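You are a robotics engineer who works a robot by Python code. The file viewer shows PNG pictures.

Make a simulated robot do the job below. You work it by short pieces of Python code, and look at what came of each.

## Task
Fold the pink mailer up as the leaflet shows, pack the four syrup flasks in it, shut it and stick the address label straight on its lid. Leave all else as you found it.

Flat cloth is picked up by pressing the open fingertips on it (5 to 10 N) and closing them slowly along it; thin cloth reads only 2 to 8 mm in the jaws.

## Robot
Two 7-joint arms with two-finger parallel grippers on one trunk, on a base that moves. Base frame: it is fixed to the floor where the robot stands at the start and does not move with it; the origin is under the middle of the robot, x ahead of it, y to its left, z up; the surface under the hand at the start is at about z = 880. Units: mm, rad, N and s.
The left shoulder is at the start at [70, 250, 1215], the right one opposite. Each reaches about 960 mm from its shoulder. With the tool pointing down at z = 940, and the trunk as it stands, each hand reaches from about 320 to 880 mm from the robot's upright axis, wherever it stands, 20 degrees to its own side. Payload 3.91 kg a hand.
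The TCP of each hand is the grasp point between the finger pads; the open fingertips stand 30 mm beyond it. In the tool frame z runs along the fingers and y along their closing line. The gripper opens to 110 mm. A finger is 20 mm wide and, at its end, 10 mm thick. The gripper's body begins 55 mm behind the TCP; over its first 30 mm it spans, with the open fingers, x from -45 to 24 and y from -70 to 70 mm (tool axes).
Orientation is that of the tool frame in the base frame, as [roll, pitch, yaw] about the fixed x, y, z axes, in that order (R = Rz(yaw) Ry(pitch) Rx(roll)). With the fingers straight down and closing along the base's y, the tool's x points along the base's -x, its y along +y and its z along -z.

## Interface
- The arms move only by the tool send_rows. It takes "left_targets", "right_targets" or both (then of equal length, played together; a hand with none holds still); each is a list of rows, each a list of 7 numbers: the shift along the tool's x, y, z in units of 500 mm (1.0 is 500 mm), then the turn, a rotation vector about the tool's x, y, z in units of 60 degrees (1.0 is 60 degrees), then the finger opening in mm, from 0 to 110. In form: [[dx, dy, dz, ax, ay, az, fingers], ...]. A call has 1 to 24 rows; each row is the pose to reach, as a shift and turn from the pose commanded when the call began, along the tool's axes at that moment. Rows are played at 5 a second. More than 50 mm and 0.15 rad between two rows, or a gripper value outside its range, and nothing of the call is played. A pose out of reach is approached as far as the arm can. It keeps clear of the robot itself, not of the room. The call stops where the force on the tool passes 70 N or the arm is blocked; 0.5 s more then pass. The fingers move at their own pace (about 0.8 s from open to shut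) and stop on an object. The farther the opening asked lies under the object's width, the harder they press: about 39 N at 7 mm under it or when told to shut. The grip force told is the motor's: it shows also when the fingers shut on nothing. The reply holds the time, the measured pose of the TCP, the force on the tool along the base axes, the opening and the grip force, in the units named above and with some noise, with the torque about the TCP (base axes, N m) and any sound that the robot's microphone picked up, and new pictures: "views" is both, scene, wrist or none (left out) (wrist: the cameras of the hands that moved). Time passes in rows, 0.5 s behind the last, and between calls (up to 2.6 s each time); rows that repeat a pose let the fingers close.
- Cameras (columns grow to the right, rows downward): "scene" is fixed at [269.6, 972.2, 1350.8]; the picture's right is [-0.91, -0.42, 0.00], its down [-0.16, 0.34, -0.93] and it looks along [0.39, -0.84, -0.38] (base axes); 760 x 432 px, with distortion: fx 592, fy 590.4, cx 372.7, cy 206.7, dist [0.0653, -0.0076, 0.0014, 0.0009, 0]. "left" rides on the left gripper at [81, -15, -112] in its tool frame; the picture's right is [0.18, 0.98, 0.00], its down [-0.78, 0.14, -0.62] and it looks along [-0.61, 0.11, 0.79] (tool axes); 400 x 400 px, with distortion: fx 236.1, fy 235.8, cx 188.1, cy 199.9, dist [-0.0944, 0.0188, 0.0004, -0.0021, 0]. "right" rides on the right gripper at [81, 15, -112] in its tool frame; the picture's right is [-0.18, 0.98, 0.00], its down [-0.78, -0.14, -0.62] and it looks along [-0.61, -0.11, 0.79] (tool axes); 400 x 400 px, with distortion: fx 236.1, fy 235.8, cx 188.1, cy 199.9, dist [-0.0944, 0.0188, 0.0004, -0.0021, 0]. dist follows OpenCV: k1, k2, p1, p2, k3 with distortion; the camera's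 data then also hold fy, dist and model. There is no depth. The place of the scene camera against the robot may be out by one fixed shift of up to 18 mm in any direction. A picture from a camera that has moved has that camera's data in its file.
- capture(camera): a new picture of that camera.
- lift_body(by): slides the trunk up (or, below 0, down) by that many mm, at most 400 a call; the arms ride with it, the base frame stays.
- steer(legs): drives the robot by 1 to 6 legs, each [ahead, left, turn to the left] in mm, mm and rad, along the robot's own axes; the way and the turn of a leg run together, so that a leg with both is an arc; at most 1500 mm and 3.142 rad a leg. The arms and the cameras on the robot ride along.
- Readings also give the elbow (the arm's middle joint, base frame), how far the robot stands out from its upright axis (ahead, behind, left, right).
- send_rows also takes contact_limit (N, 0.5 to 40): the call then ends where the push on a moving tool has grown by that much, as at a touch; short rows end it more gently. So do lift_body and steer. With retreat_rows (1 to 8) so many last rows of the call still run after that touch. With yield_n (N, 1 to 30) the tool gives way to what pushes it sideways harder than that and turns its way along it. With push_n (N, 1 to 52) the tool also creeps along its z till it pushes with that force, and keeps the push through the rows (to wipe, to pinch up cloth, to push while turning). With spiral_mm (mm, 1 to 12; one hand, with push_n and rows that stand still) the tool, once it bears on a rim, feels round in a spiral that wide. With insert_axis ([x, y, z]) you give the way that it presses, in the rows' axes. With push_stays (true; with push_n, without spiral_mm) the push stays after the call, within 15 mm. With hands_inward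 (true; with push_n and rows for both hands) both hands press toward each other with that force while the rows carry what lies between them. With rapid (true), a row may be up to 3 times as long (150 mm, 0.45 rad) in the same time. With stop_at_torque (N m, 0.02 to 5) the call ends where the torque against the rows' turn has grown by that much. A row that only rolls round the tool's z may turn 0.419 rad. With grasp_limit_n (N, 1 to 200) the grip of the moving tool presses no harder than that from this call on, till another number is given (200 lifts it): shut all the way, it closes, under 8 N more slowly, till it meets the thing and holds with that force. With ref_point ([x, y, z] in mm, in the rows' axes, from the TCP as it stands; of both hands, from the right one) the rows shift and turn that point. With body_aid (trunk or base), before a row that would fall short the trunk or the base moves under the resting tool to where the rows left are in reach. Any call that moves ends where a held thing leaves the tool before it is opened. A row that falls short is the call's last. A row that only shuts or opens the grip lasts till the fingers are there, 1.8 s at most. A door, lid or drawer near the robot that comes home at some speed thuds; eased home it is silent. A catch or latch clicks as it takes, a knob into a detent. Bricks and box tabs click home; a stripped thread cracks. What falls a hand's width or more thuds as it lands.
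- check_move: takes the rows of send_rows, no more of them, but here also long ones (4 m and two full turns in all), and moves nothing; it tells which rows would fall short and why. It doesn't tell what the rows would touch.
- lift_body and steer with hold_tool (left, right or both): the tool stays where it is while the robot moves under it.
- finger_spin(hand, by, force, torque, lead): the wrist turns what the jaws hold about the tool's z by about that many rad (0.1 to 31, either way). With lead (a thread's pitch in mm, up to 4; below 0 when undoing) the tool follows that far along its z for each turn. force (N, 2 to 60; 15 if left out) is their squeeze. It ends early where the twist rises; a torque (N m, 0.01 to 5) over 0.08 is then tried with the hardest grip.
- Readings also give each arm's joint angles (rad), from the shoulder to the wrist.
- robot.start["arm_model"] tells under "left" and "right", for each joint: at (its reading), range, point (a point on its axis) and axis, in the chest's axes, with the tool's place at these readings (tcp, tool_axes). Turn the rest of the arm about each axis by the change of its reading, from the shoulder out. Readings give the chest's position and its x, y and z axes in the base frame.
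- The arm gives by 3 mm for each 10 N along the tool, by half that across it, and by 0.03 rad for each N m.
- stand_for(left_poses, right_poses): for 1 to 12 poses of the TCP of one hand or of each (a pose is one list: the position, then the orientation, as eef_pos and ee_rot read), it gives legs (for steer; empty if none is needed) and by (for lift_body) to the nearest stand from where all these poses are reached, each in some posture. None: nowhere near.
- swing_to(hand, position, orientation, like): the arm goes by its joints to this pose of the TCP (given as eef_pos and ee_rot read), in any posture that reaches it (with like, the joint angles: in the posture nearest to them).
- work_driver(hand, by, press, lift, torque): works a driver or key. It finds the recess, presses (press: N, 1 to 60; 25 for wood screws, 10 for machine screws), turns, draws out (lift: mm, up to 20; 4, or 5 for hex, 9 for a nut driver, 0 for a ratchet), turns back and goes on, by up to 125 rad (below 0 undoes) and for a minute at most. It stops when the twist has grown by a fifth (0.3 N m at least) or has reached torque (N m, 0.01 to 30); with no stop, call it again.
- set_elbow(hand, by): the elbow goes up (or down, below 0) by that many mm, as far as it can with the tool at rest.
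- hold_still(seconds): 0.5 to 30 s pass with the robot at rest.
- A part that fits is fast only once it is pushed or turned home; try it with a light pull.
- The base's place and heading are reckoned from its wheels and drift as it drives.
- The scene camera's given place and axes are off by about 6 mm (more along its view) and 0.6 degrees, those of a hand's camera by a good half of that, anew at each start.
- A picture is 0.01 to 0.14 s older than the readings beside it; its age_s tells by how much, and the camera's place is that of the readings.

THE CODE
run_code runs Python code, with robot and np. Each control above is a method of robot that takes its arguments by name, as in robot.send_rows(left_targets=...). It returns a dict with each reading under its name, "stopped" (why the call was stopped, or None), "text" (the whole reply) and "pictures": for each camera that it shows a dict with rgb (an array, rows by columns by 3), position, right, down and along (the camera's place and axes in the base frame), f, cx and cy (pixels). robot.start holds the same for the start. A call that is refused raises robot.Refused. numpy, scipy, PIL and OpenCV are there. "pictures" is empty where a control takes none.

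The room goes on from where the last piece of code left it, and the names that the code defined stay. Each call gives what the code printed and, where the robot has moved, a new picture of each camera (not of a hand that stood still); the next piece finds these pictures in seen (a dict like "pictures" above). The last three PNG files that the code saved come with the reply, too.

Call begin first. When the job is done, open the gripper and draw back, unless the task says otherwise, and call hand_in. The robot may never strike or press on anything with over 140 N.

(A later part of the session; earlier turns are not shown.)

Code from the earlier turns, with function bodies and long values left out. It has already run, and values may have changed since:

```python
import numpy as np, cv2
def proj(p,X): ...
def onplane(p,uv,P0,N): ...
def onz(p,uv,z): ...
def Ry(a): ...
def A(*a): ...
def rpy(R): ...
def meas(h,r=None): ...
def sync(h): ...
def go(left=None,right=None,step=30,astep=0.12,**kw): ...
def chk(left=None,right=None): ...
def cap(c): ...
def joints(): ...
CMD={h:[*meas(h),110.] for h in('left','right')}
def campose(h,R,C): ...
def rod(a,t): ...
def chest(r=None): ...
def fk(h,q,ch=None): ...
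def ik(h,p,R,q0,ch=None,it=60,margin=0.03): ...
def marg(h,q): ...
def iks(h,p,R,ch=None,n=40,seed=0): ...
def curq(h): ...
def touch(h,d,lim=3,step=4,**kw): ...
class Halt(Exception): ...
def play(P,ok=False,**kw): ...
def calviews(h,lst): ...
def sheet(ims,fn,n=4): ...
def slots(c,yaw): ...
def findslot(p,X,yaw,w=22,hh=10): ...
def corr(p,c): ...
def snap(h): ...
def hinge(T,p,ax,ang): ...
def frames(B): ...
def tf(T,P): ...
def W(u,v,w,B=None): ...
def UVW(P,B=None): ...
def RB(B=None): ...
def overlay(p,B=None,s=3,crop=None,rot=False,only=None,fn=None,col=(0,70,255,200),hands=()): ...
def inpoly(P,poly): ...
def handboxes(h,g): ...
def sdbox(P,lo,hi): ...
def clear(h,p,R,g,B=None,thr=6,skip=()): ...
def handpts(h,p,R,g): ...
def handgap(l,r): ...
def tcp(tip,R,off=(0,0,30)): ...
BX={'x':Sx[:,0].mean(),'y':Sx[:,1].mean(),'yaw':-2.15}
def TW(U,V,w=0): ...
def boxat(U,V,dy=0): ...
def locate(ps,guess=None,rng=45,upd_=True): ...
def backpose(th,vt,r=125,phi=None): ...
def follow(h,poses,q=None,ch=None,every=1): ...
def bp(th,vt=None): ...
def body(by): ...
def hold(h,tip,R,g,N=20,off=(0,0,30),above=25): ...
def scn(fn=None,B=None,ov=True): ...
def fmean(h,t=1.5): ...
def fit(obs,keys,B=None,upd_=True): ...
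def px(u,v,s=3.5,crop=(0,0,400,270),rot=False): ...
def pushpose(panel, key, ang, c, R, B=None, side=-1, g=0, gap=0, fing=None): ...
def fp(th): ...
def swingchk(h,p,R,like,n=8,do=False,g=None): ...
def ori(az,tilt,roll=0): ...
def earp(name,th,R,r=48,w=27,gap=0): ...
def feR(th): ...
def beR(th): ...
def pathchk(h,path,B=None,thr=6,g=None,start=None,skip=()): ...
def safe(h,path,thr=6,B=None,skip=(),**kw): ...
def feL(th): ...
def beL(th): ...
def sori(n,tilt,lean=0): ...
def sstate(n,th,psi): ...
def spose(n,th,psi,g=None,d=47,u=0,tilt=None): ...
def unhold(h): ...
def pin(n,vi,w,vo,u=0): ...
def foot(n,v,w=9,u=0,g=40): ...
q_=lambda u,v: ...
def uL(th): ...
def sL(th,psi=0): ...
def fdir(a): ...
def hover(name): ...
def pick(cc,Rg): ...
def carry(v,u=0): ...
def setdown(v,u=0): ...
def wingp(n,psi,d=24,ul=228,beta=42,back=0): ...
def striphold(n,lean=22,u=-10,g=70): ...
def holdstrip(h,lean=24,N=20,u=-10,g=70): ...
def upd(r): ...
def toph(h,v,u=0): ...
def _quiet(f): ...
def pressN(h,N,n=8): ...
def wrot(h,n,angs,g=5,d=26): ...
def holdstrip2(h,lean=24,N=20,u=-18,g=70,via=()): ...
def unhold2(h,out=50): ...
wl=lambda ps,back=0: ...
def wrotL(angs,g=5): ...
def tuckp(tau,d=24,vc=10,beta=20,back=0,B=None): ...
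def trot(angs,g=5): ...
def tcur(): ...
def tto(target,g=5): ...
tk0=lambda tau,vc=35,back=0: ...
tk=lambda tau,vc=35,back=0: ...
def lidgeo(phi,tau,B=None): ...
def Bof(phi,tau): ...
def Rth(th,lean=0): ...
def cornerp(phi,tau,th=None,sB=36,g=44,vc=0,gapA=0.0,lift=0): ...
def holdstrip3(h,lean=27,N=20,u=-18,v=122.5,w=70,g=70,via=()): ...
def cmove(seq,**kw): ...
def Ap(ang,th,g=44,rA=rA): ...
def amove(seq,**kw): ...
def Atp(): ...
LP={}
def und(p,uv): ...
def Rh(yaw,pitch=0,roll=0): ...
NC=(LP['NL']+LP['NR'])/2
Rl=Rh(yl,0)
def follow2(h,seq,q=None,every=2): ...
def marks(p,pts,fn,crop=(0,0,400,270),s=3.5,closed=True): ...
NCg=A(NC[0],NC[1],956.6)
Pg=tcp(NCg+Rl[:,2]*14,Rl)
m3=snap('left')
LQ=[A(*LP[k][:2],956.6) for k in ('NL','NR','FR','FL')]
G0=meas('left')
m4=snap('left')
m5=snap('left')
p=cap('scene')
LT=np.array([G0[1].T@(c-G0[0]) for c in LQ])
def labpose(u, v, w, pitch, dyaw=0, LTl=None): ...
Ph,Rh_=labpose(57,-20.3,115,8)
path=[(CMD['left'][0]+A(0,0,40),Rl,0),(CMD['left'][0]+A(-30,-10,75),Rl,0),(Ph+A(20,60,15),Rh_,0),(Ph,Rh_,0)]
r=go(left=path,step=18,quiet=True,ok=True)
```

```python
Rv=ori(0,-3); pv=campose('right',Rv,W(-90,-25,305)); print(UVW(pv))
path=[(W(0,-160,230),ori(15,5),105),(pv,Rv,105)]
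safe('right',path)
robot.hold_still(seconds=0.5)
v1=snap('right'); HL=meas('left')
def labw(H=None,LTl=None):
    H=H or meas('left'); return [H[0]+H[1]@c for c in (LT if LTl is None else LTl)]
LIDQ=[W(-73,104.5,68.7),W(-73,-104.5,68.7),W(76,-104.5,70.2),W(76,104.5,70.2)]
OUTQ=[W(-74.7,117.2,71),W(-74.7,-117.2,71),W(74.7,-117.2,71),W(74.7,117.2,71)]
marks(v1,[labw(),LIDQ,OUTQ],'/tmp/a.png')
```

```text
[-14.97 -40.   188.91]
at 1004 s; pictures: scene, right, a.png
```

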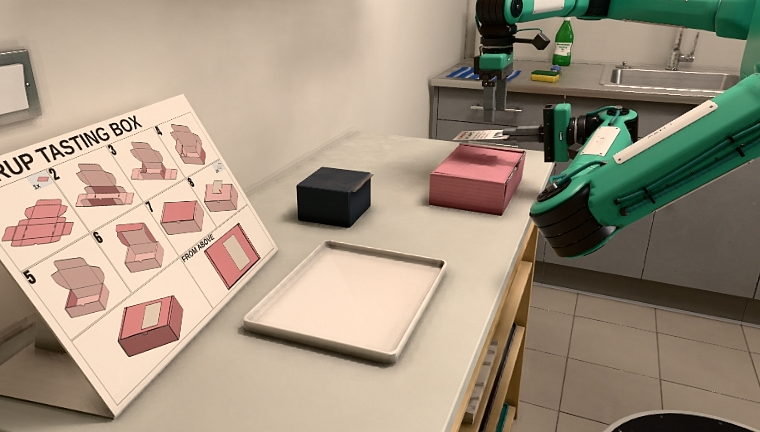

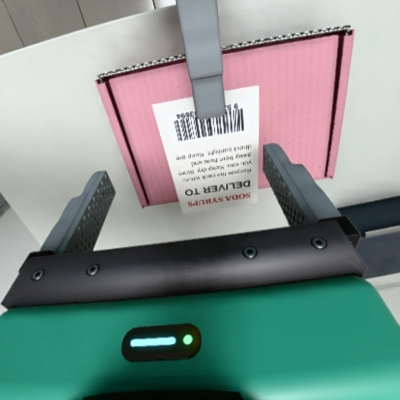

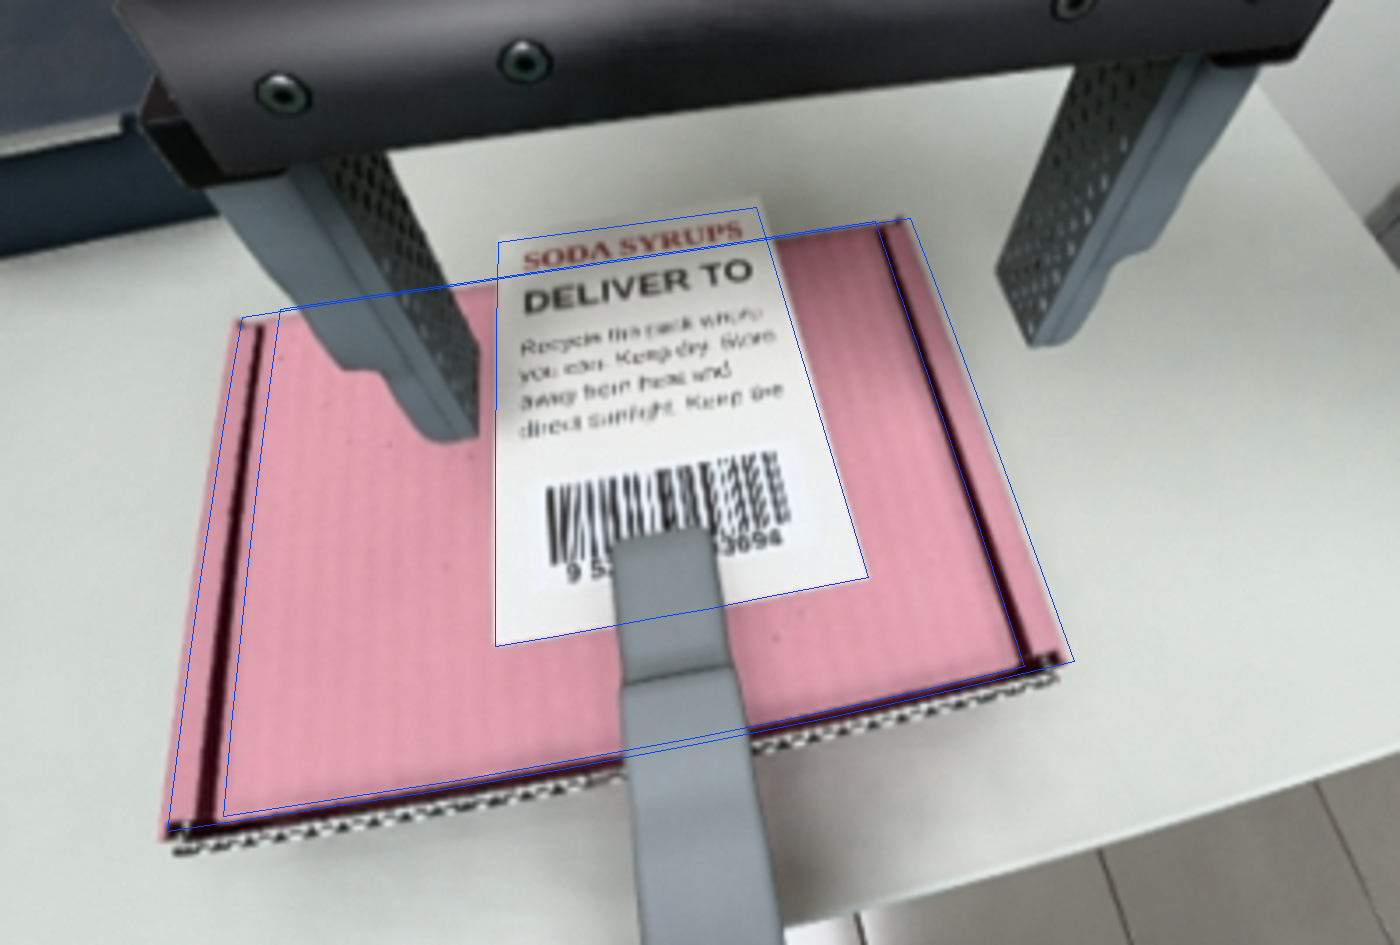

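```python
from scipy.ndimage import map_coordinates, gaussian_filter1d
def samp(p,P,ch=None):
    uv=proj(p,np.array(P)); im=np.array(p['rgb'],float); 
    return np.stack([map_coordinates(im[:,:,k],[uv[:,1],uv[:,0]],order=1) for k in range(3)],1)
def darkline(p,a,b,n=81):
    P=np.array([a+(b-a)*t for t in np.linspace(0,1,n)]); s=samp(p,P).sum(1); s=np.maximum(0,np.percentile(s,70)*0.8-s); t=(s*np.linspace(0,1,n)).sum()/s.sum(); return a+(b-a)*t
def lidfit(p,us=(-60,-45,-30,-15,0,15,30,45,60),w=70):
    out={}
    for s_ in (1,-1):
        pts=np.array([UVW(darkline(p,W(u,s_*100,w),W(u,s_*115,w))) for u in us]); k=np.polyfit(pts[:,0],pts[:,1],1); out[s_]=k; print(s_,pts[:,1].round(1),'slope deg %.2f v0 %.2f'%(np.degrees(k[0]),k[1]))
    return (out[1][1]+out[-1][1])/2, np.degrees(out[1][0]+out[-1][0])/2
print(lidfit(v1))
def uvon(p,uv,w): return UVW(np.array(onz(p,q_(*uv),880.2+w)).reshape(3)).round(1)
for nm,c,w in (('lid FL',(216,822),68.7),('lid FR',(1021,668),68.7),('lid BL',(265,316),70.2),('lid BR',(877,224),70.2),('wall BL',(237,321),71),('wall BR',(905,216),71),('wall FL',(160,836),71),('wall FR',(1066,655),71)): print(nm,uvon(v1,c,w))
n_=HL[1][:,1]
LT2=np.array([HL[1].T@(np.array(onplane(v1,q_(*c),HL[0],n_)).reshape(3)-HL[0]) for c in [(495,646),(867,577),(760,197),(498,234)]]); print(LT2.round(1))
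```

```text
1 [108.6 108.8 109.  109.3 109.5 109.7 110.1 110.3 110.4] slope deg 0.89 v0 109.52
-1 [-105.  -104.9 -104.9 -104.8 -104.9 -104.9 -104.9 -104.9 -105. ] slope deg 0.00 v0 -104.91
(2.3083567736674624, 0.4487930367517217)
lid FL [-74.  106.2  68.7]
lid FR [ -73.1 -103.3   68.7]
lid BL [ 74.3 109.6  70.2]
lid BR [  75.  -104.8   70.2]
wall BL [ 73.4 118.8  71. ]
wall BR [  76.2 -115.4   71. ]
wall FL [-75.4 118.9  71. ]
wall FR [ -72.8 -115.6   71. ]
[[ 35.7   0.   17.3]
 [-40.8   0.   17.2]
 [-41.9  -0.  132.3]
 [ 35.4  -0.  132.9]]
at 1004 s; pictures: none, as the robot has not moved
```

```python
c_=W(0.4,2.0,0); BX.update(x=float(c_[0]),y=float(c_[1]),yaw=BX['yaw']+0.4)
LT=np.array([(35.5,0,17.4),(-40.7,0,17.4),(-41.1,0,131.9),(35.1,0,131.9)])
def servo(h,P,R,g,n=2,tol=0.6):
    for k in range(n):
        sync(h); r=go(**{h:[(P,R,g)]*2},quiet=True,ok=True,step=6)
        e=meas(h)[0]-P
        if np.linalg.norm(e)<tol: break
    return r
P1,R1=labpose(57.2,-20.3,75.5,8)
r=go(left=[(P1+A(0,0,8),R1,0)],quiet=True,ok=True,step=12); print(r['stopped'])
r=servo('left',P1,R1,0); print(r['stopped'],r['left_mean force'],UVW(meas('left')[0])-UVW(P1))
pv=campose('right',Rv,W(-90,-22,265)); safe('right',[(pv,Rv,105)])
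robot.hold_still(seconds=0.5)
v2=snap('right'); HL=meas('left')
LIDQ=[W(-73.8,105.7,68.7),W(-73.8,-105.7,68.7),W(74.5,-105.7,70.2),W(74.5,105.7,70.2)]
TGT=[W(-57.2,17.8,68.8),W(-57.2,-58.4,68.8),W(57.2,-58.4,70),W(57.2,17.8,70)]
marks(v2,[labw(),LIDQ],'/tmp/a.png'); print(np.array([UVW(c) for c in labw()]).round(1)); print(lidfit(v2,us=(-60,-45,-30,-15,0,15,30)))
scn('/tmp/b.png',ov=False)
```

```text
None
Traceback (most recent call last):
  File "code127", line 11, in <module>
    r=servo('left',P1,R1,0); print(r['stopped'],r['left_mean force'],UVW(meas('left')[0])-UVW(P1))
                                                ~^^^^^^^^^^^^^^^^^^^
KeyError: 'left_mean force'
at 1007 s; pictures: scene, left
```

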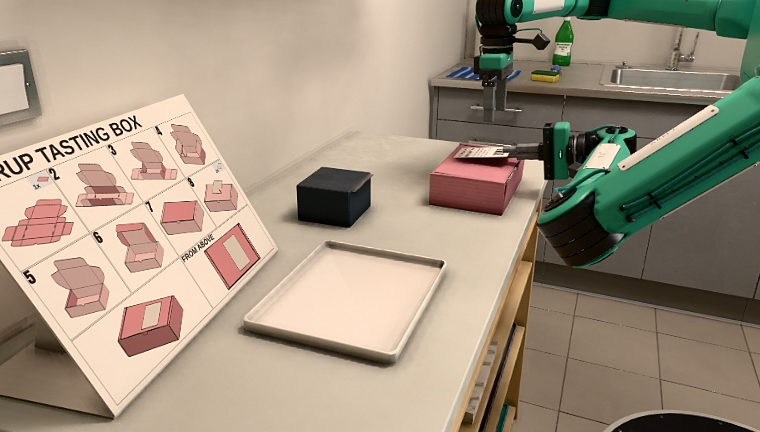

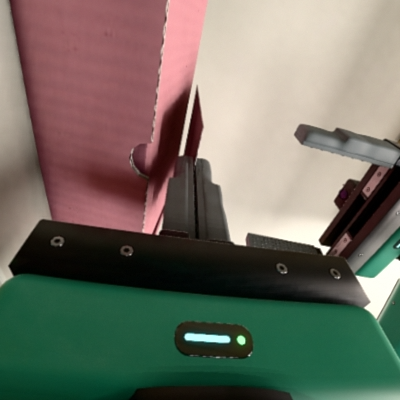

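```python
print(r['stopped'],UVW(meas('left')[0])-UVW(P1)); joints()
pv=campose('right',Rv,W(-90,-22,275)); safe('right',[(pv,Rv,105)])
robot.hold_still(seconds=0.5)
v2=snap('right'); HL=meas('left')
LIDQ=[W(-73.8,105.7,68.7),W(-73.8,-105.7,68.7),W(74.5,-105.7,70.2),W(74.5,105.7,70.2)]
TGT=[W(-57.2,17.8,68.8),W(-57.2,-58.4,68.8),W(57.2,-58.4,70),W(57.2,17.8,70)]
marks(v2,[labw(),LIDQ],'/tmp/a.png'); print(np.array([UVW(c) for c in labw()]).round(1)); print(lidfit(v2,us=(-60,-45,-30,-15,0,15,30)))
scn('/tmp/b.png',ov=False)
```

```text
None [-1.04 -0.73  0.24]
left [0.845, 0.222, -1.595, 1.95, -0.604, -1.719, -0.066] elbow [317.3, 111.8, 981.6]
right [1.639, 0.464, -1.616, 1.669, 1.676, -1.564, 1.213] elbow [418.8, -618.8, 1271.2]
chest [-29.5, -223.7, 1246.6] [-37.7, -221.7, 0.035]
[[-56.6  16.8  93.7]
 [-56.  -59.4  93.9]
 [ 57.4 -59.   78.2]
 [ 56.8  17.2  78.1]]
1 [108.9 108.9 109.1 109.3 109.5 109.6 109.8] slope deg 0.63 v0 109.46
-1 [-106.5 -106.5 -106.6 -106.7 -106.9 -106.8 -107. ] slope deg -0.32 v0 -106.79
(1.3350710420660548, 0.15715219873372732)
at 1008 s; pictures: scene, right, a.png, b.png
```

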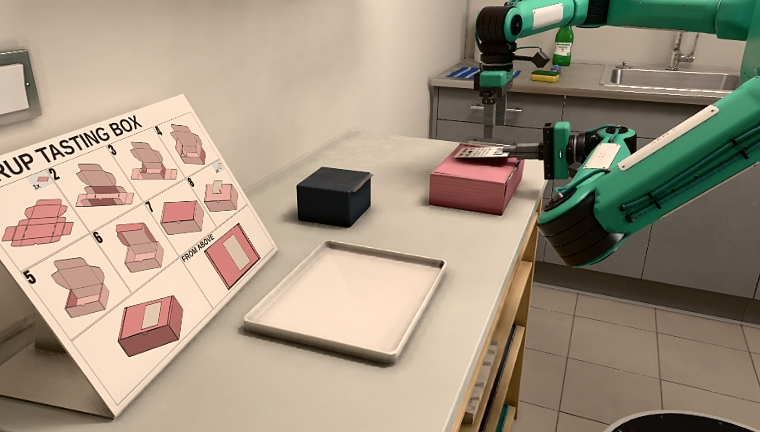

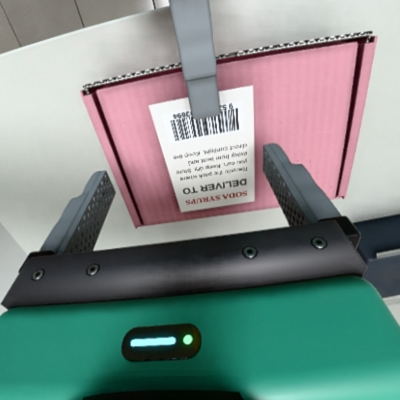

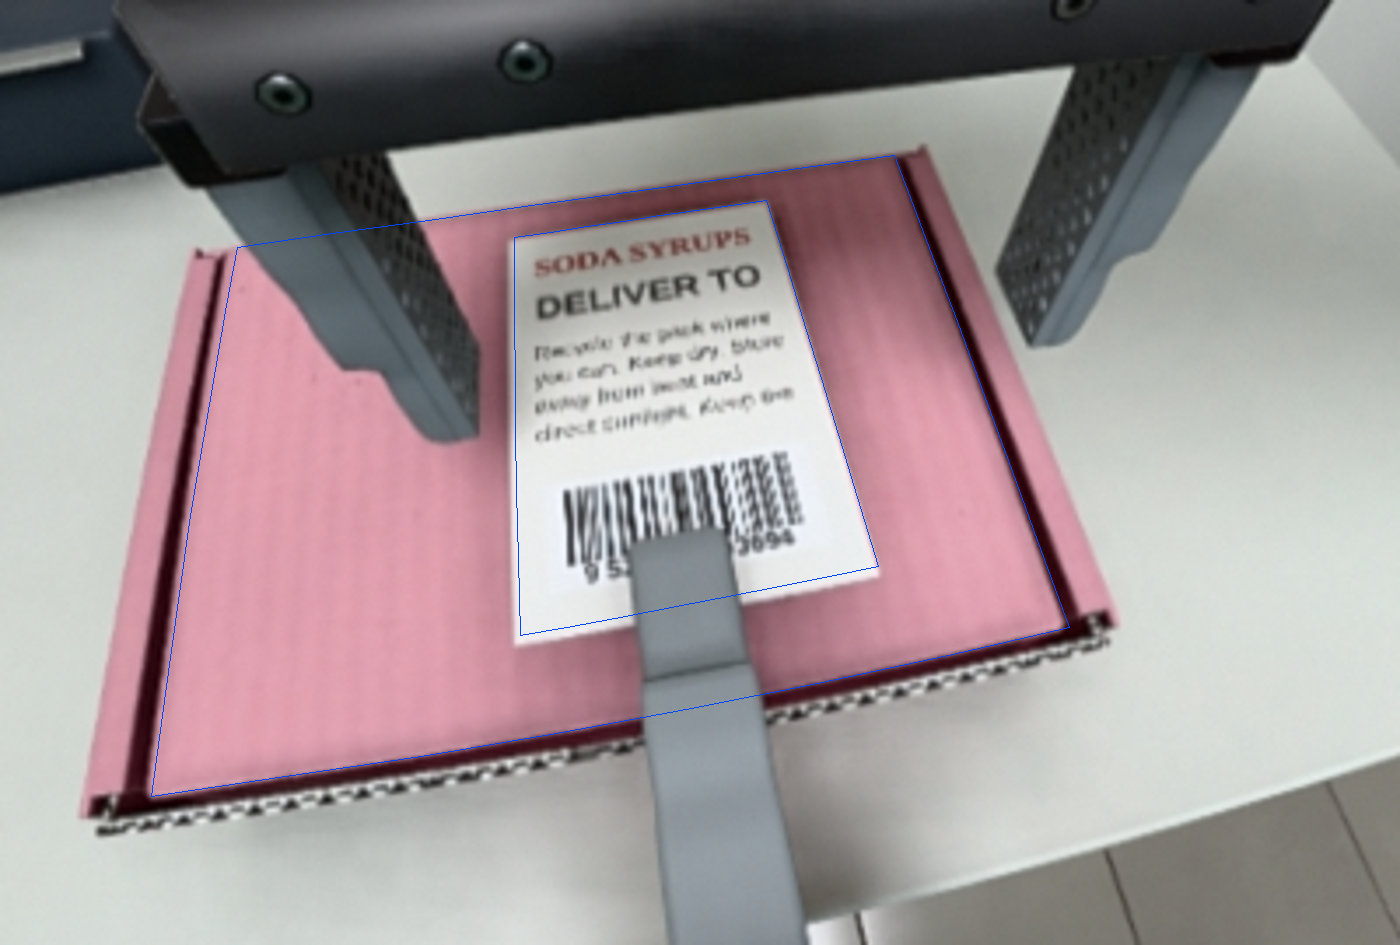

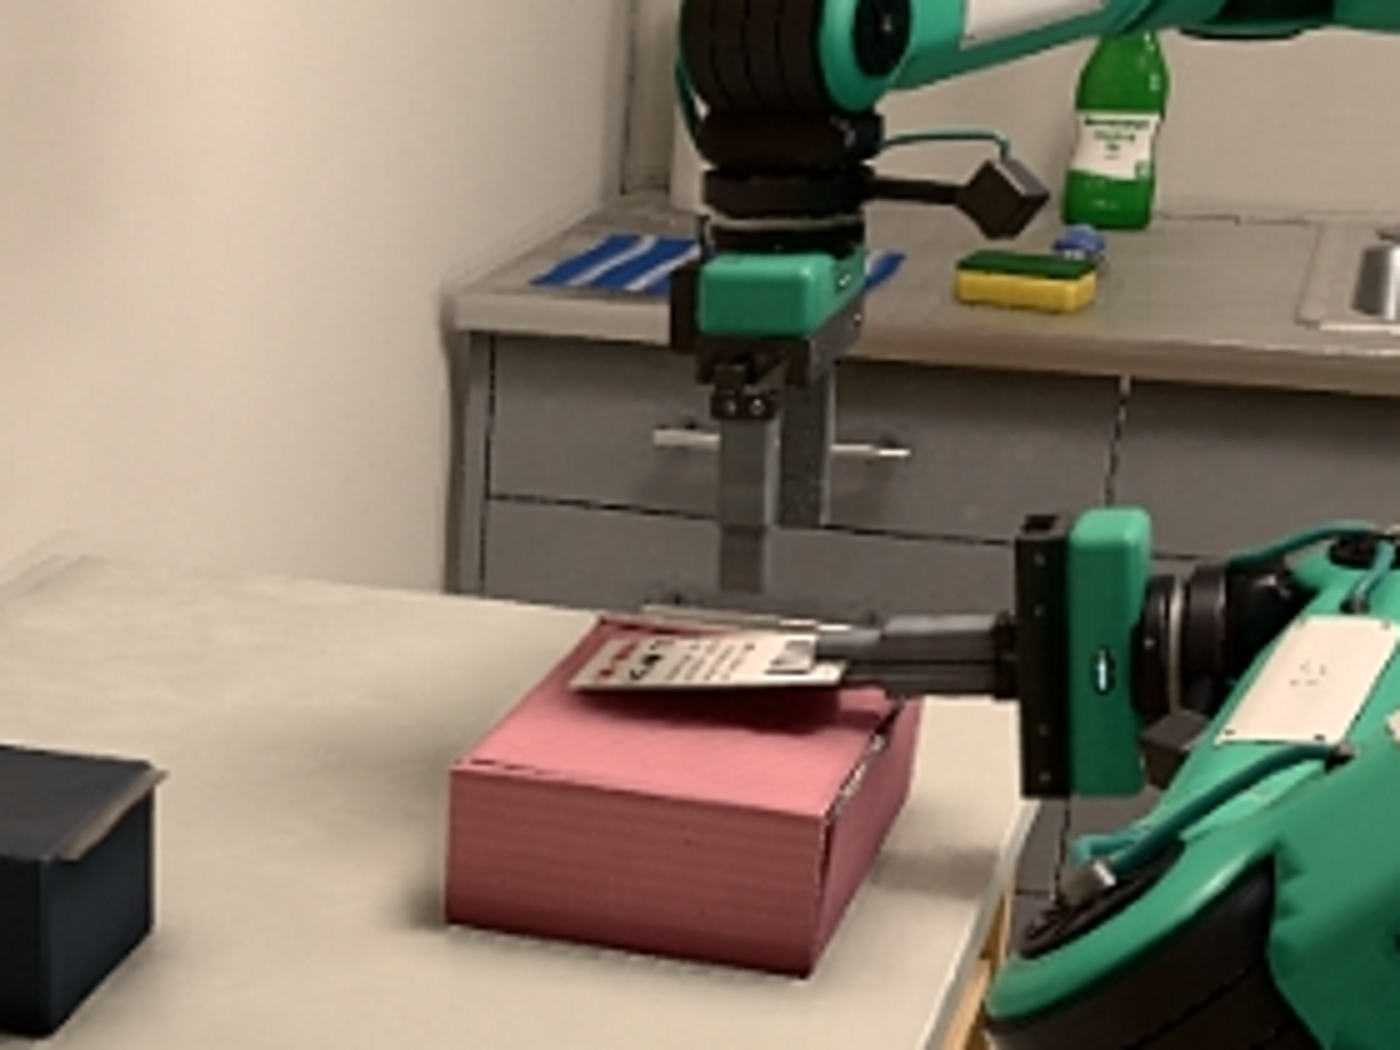

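```python
Rpin=ori(0,0); Ppin=tcp(W(55,-20,90),Rpin)
go(right=[(W(20,-25,160),Rpin,30),(Ppin+A(0,0,10),Rpin,0)],quiet=True,ok=True); r=servo('right',Ppin,Rpin,0,n=1)
print('label',np.array([UVW(c) for c in labw()]).round(1))
P2,R2=labpose(57.7,-20.0,72.5,8,dyaw=-0.1)
r=servo('left',P2,R2,0); print('label',np.array([UVW(c) for c in labw()]).round(1))
P3,R3=labpose(57.7,-20.0,69.8,8,dyaw=-0.1)
r=servo('left',P3,R3,0,n=1); print(r['stopped'],r['left_ft_force'],r['left_grip_width'],r['left_finger_force'])
robot.hold_still(seconds=0.5)
v3=snap('right'); m6=snap('left'); print('label',np.array([UVW(c) for c in labw()]).round(1))
marks(v3,[labw(),LIDQ],'/tmp/a.png'); marks(m6,[labw(),LIDQ],'/tmp/b.png')
```

```text
label [[-56.7  16.8  93.8]
 [-56.1 -59.4  94. ]
 [ 57.3 -59.   78.3]
 [ 56.7  17.2  78.2]]
label [[-54.9  17.6  89.4]
 [-54.7 -58.6  89.6]
 [ 58.6 -58.8  73.7]
 [ 58.5  17.4  73.5]]
None [0.3, 0.3, 0.4] 0.0 7.1
label [[-54.7  18.5  85.3]
 [-54.7 -57.7  85.5]
 [ 58.7 -58.2  69.8]
 [ 58.8  18.   69.7]]
at 1014 s; pictures: scene, right, left, a.png, b.png
```

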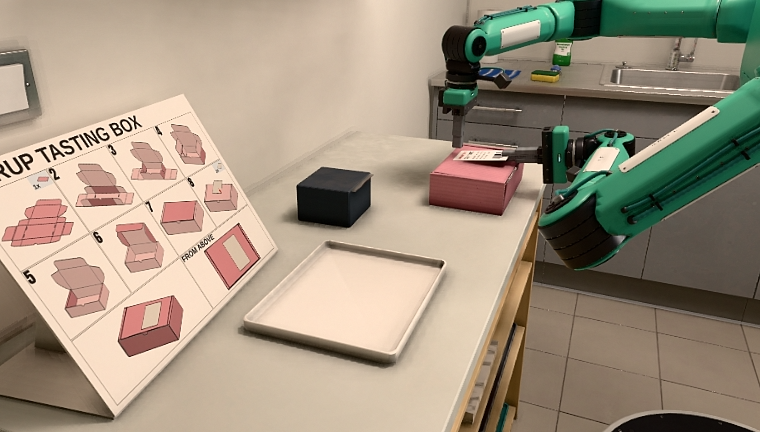

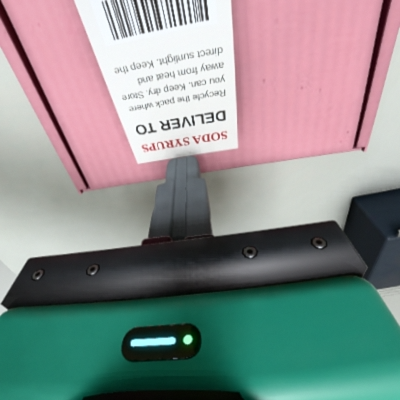

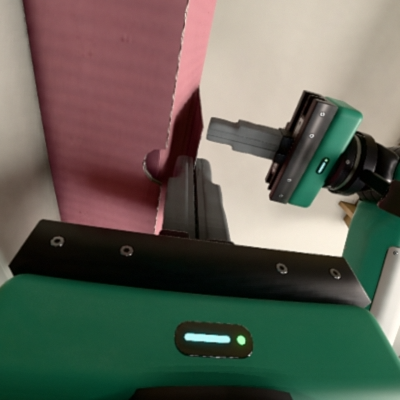

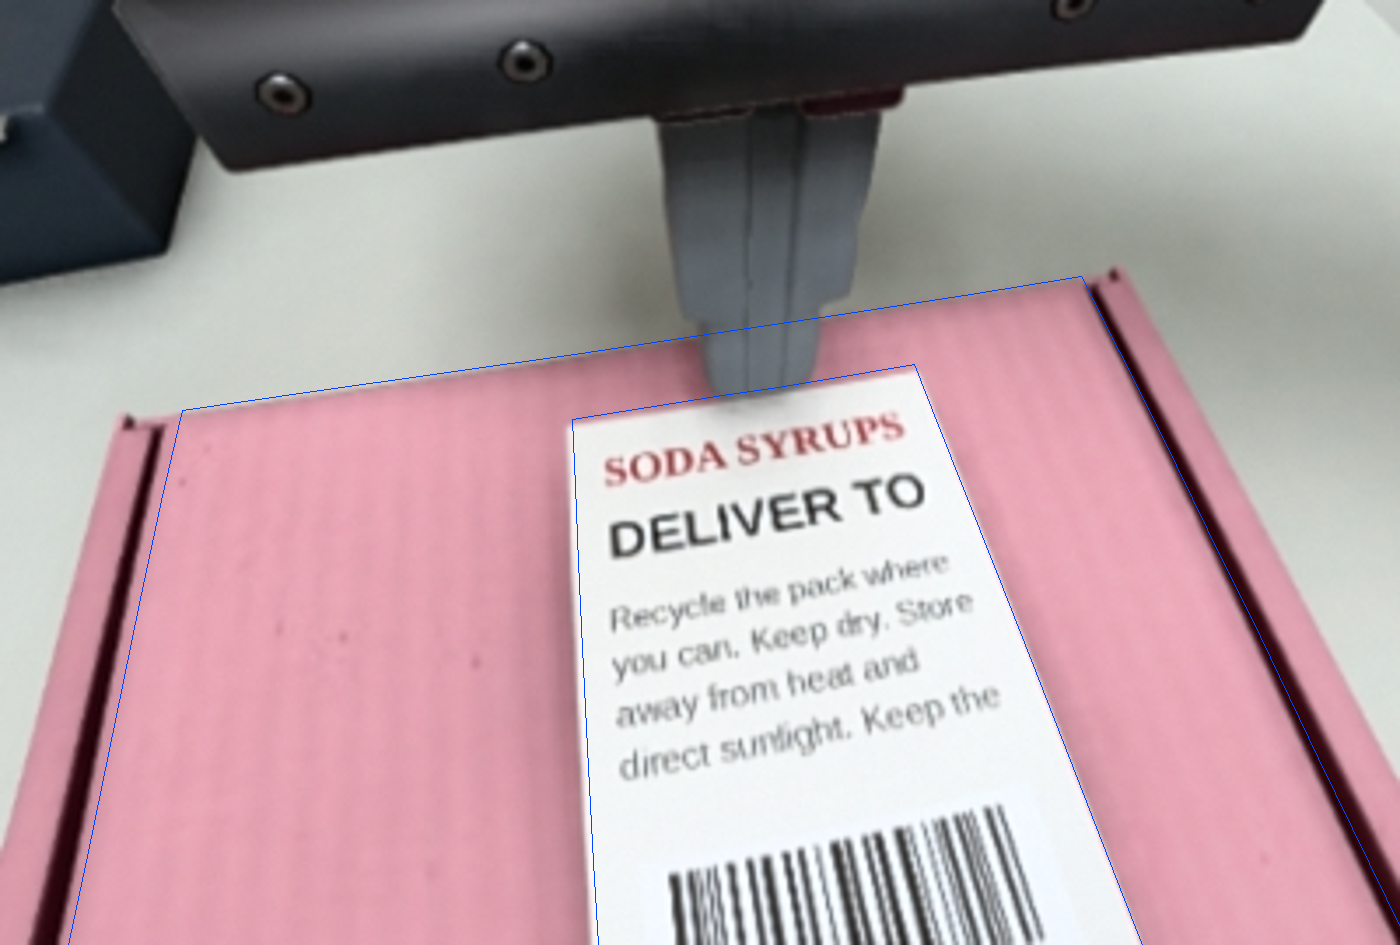

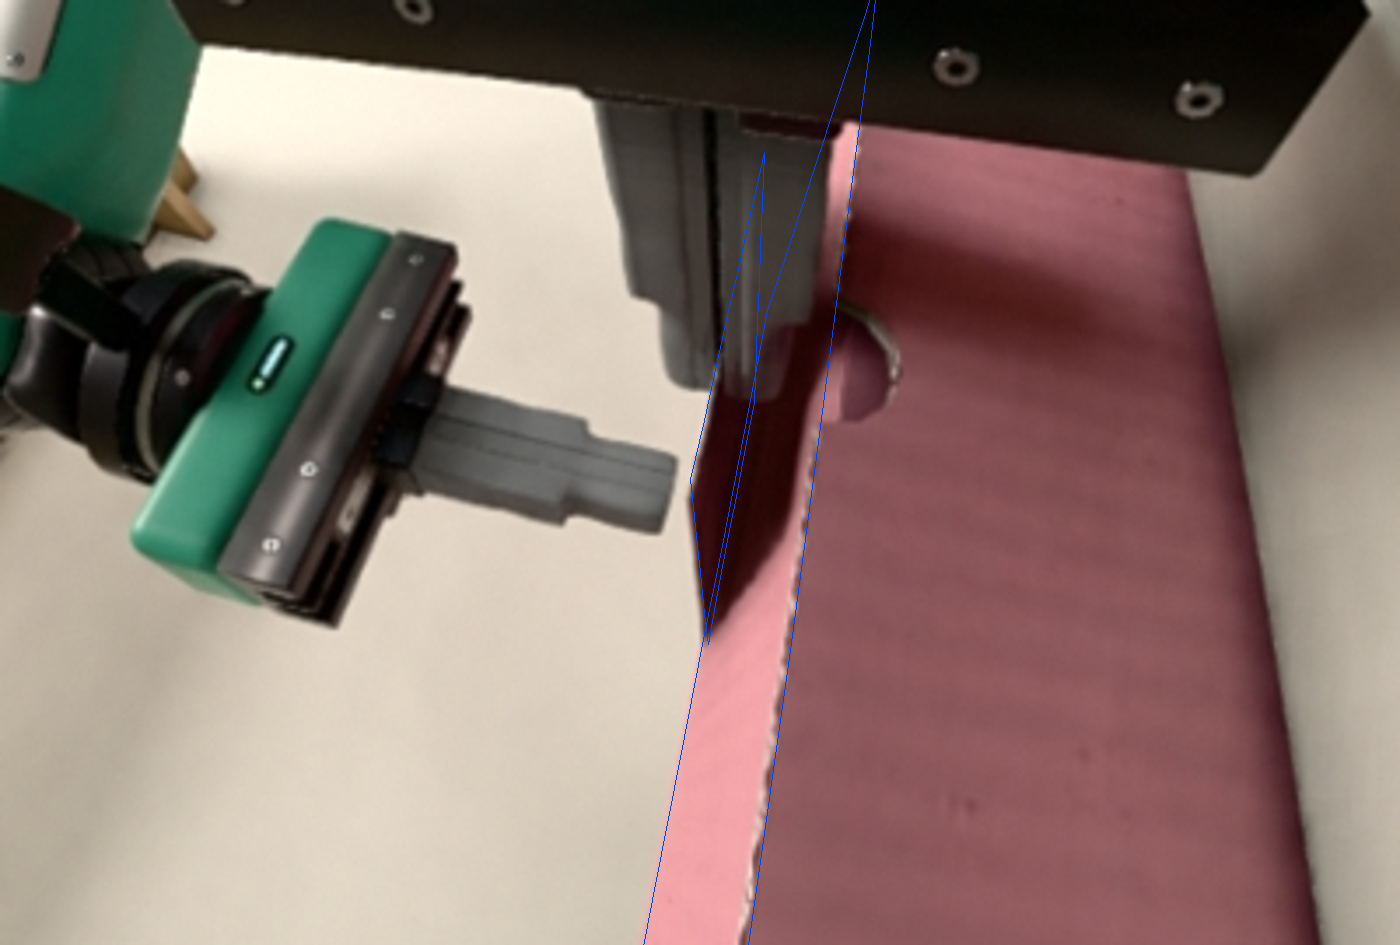

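```python
print(lidfit(v3,us=(0,10,20,30,40,50,60)))
for nm,c in (('lab FL',(569,424)),('lab FR',(916,369)),('back',(450,375))): print(nm,uvon(v3,c,70))
sync('right'); go(right=[(tcp(W(56,-20,77),Rpin),Rpin,0)],quiet=True,step=6); sync('right')
r=_quiet(lambda: go(right=[(tcp(W(56,-20,67),Rpin),Rpin,0)],step=0.8,contact_limit=2,quiet=True,ok=True)); print(r['stopped'],UVW(meas('right')[0])-A(0,0,30),r['right_ft_force'],r['left_ft_force'])
r=_quiet(lambda: go(right=[(None,None,None)]*5,push_n=5,push_stays=True,ok=True)); print(r['stopped'],UVW(meas('right')[0])-A(0,0,30),r['right_ft_force'],r['left_ft_force'],r['left_grip_width'])
v4=snap('right'); m7=snap('left'); print('label',np.array([UVW(c) for c in labw()]).round(1))
marks(v4,[labw(),LIDQ],'/tmp/a.png'); marks(m7,[labw(),LIDQ],'/tmp/b.png')
```

```text
1 [109.5 109.7 109.8 109.9 110.1 110.1 110.3] slope deg 0.71 v0 109.56
-1 [-106.1 -106.2 -106.3 -106.4 -106.5 -106.7 -106.7] slope deg -0.60 v0 -106.13
(1.7136124449128403, 0.05285807149730729)
lab FL [57.6 18.8 70. ]
lab FR [ 57.6 -58.1  70. ]
back [74.  44.8 70. ]
stopped in row 9 (right hand): the force on the tool changed by as much as was asked; the commanded pose now lies on the row's line, as far along as the tool got [ 56.54 -20.7   69.8 ] [0.5, 0.0, 0.4] [-0.1, 0.2, 0.7]
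None [ 56.45 -20.49  69.6 ] [1.1, -1.6, 4.6] [0.2, -0.2, 0.8] 0.0
label [[-54.8  18.6  85.3]
 [-54.7 -57.6  85.5]
 [ 58.7 -57.8  69.8]
 [ 58.6  18.4  69.7]]
at 1020 s; pictures: scene, right, a.png, b.png
```

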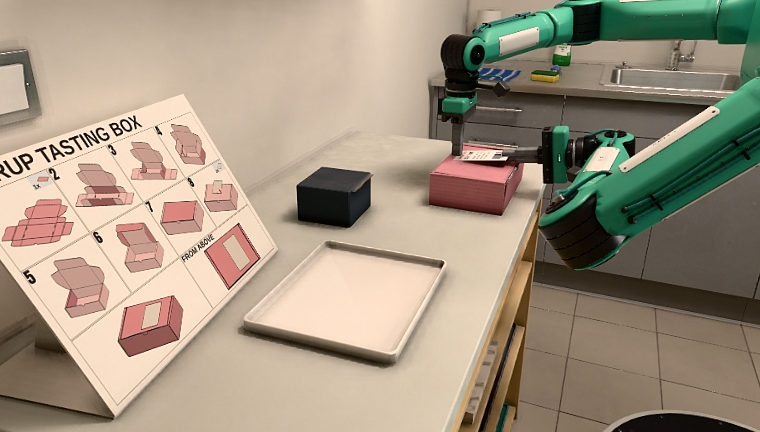

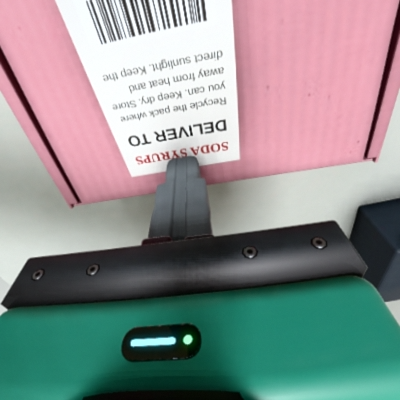

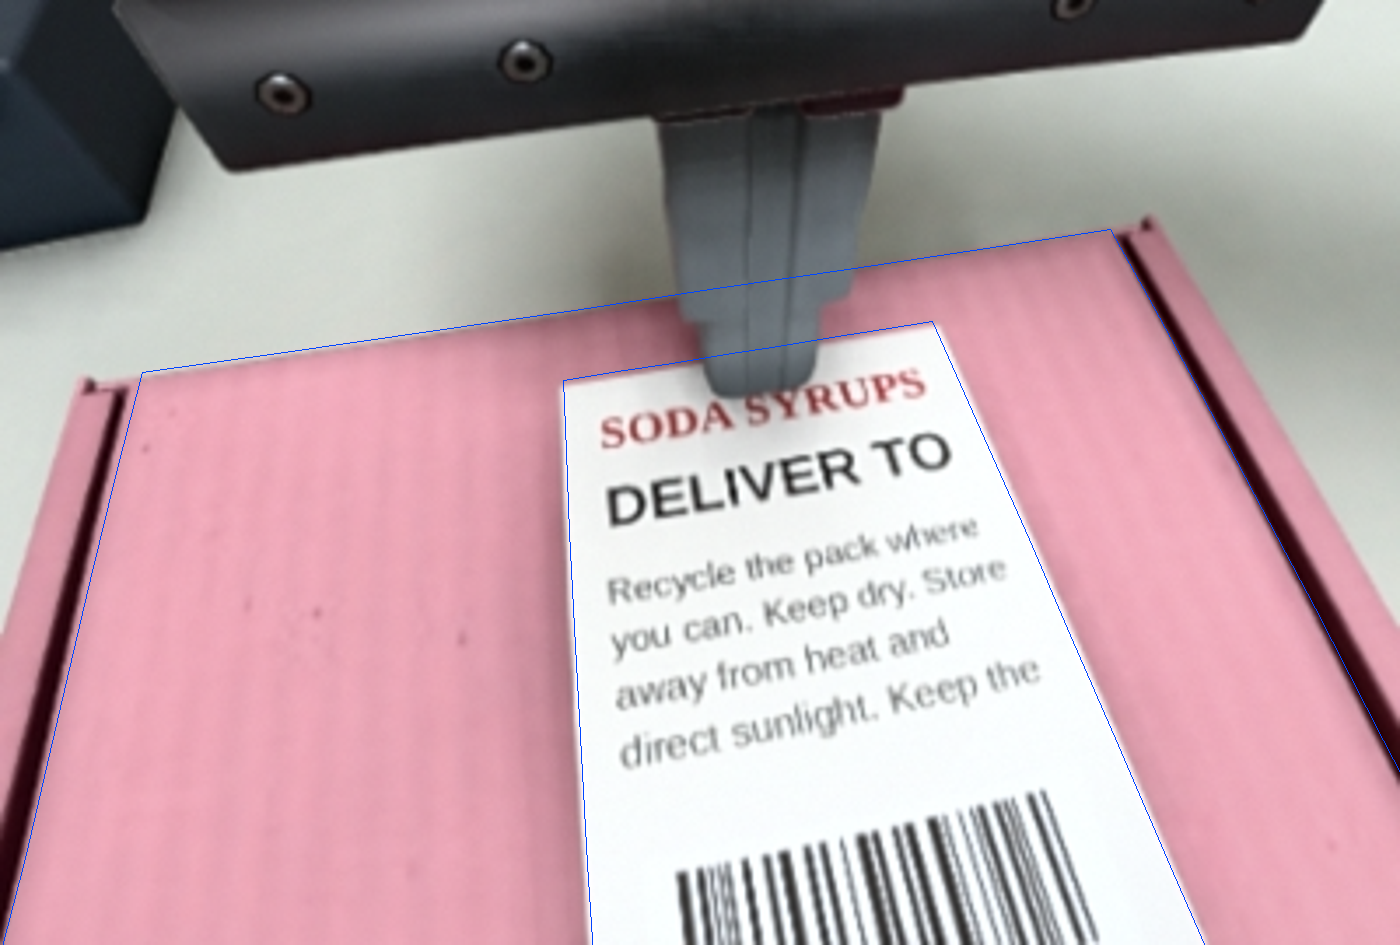

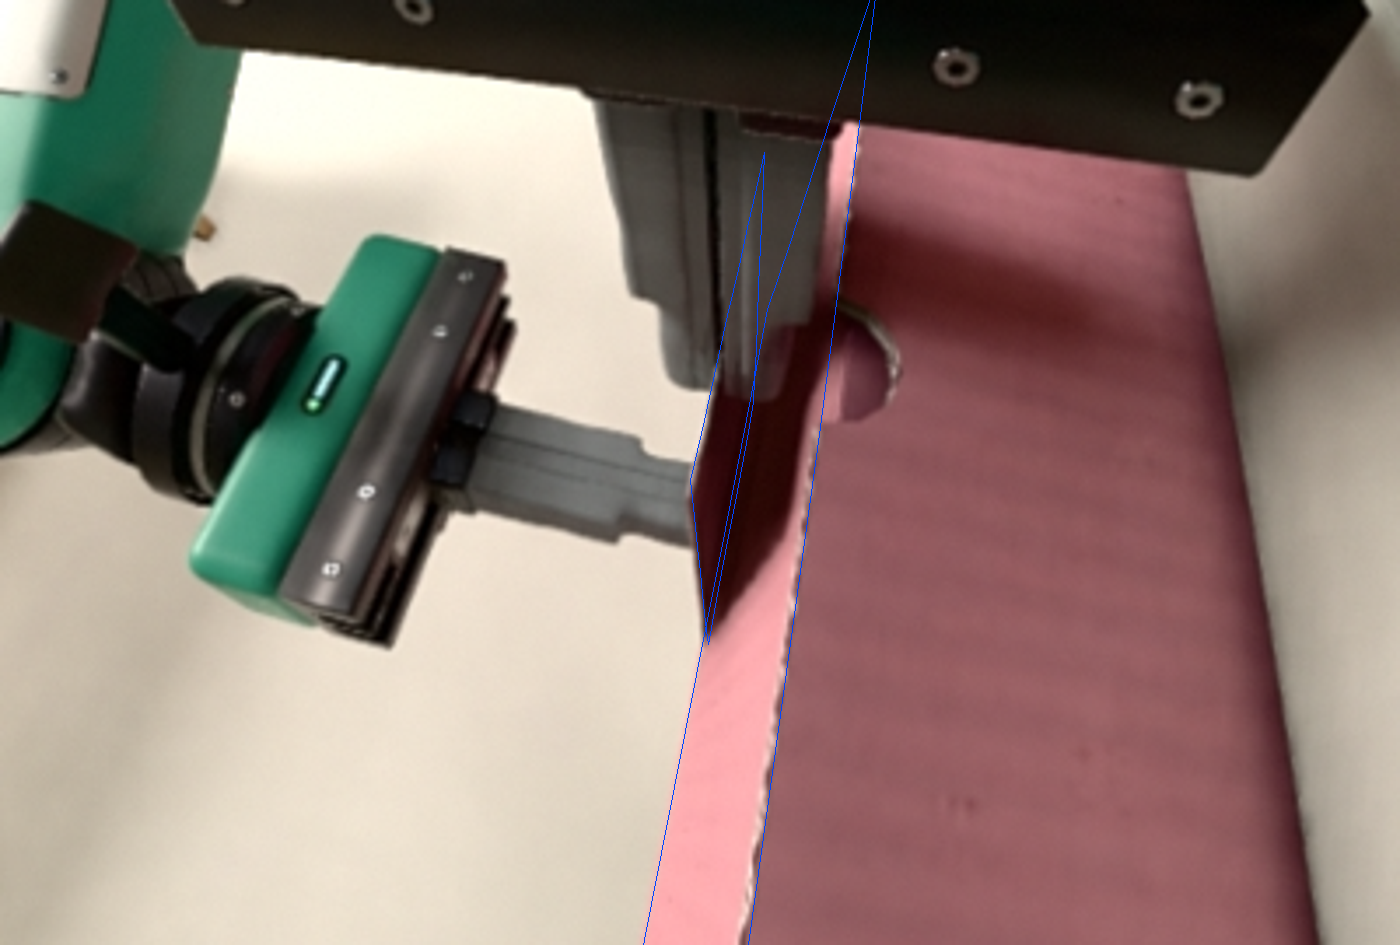

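```python
r=go(left=[(None,None,4.5)]*2,quiet=True,ok=True); print(r['stopped'],r['left_grip_width'],r['left_ft_force'],r['right_ft_force'])
p_,R_,_=CMD['left']
r=go(left=[(p_-R_[:,2]*22,R_,4.5)],step=2,quiet=True,ok=True); print(r['stopped'],r['left_grip_width'],r['left_ft_force'],r['right_ft_force'],UVW(meas('right')[0])-A(0,0,30))
v5=snap('right'); m8=snap('left')
marks(v5,[TGT,LIDQ],'/tmp/a.png'); marks(m8,[TGT],'/tmp/b.png'); scn('/tmp/c.png',ov=False)
```

```text
None 4.1 [-0.5, -0.5, -0.7] [-0.3, -1.1, 3.8]
None 4.1 [-0.3, -0.2, 1.0] [0.5, -0.6, 4.4] [ 55.78 -19.67  71.1 ]
at 1024 s; pictures: scene, left, a.png, b.png, c.png
```

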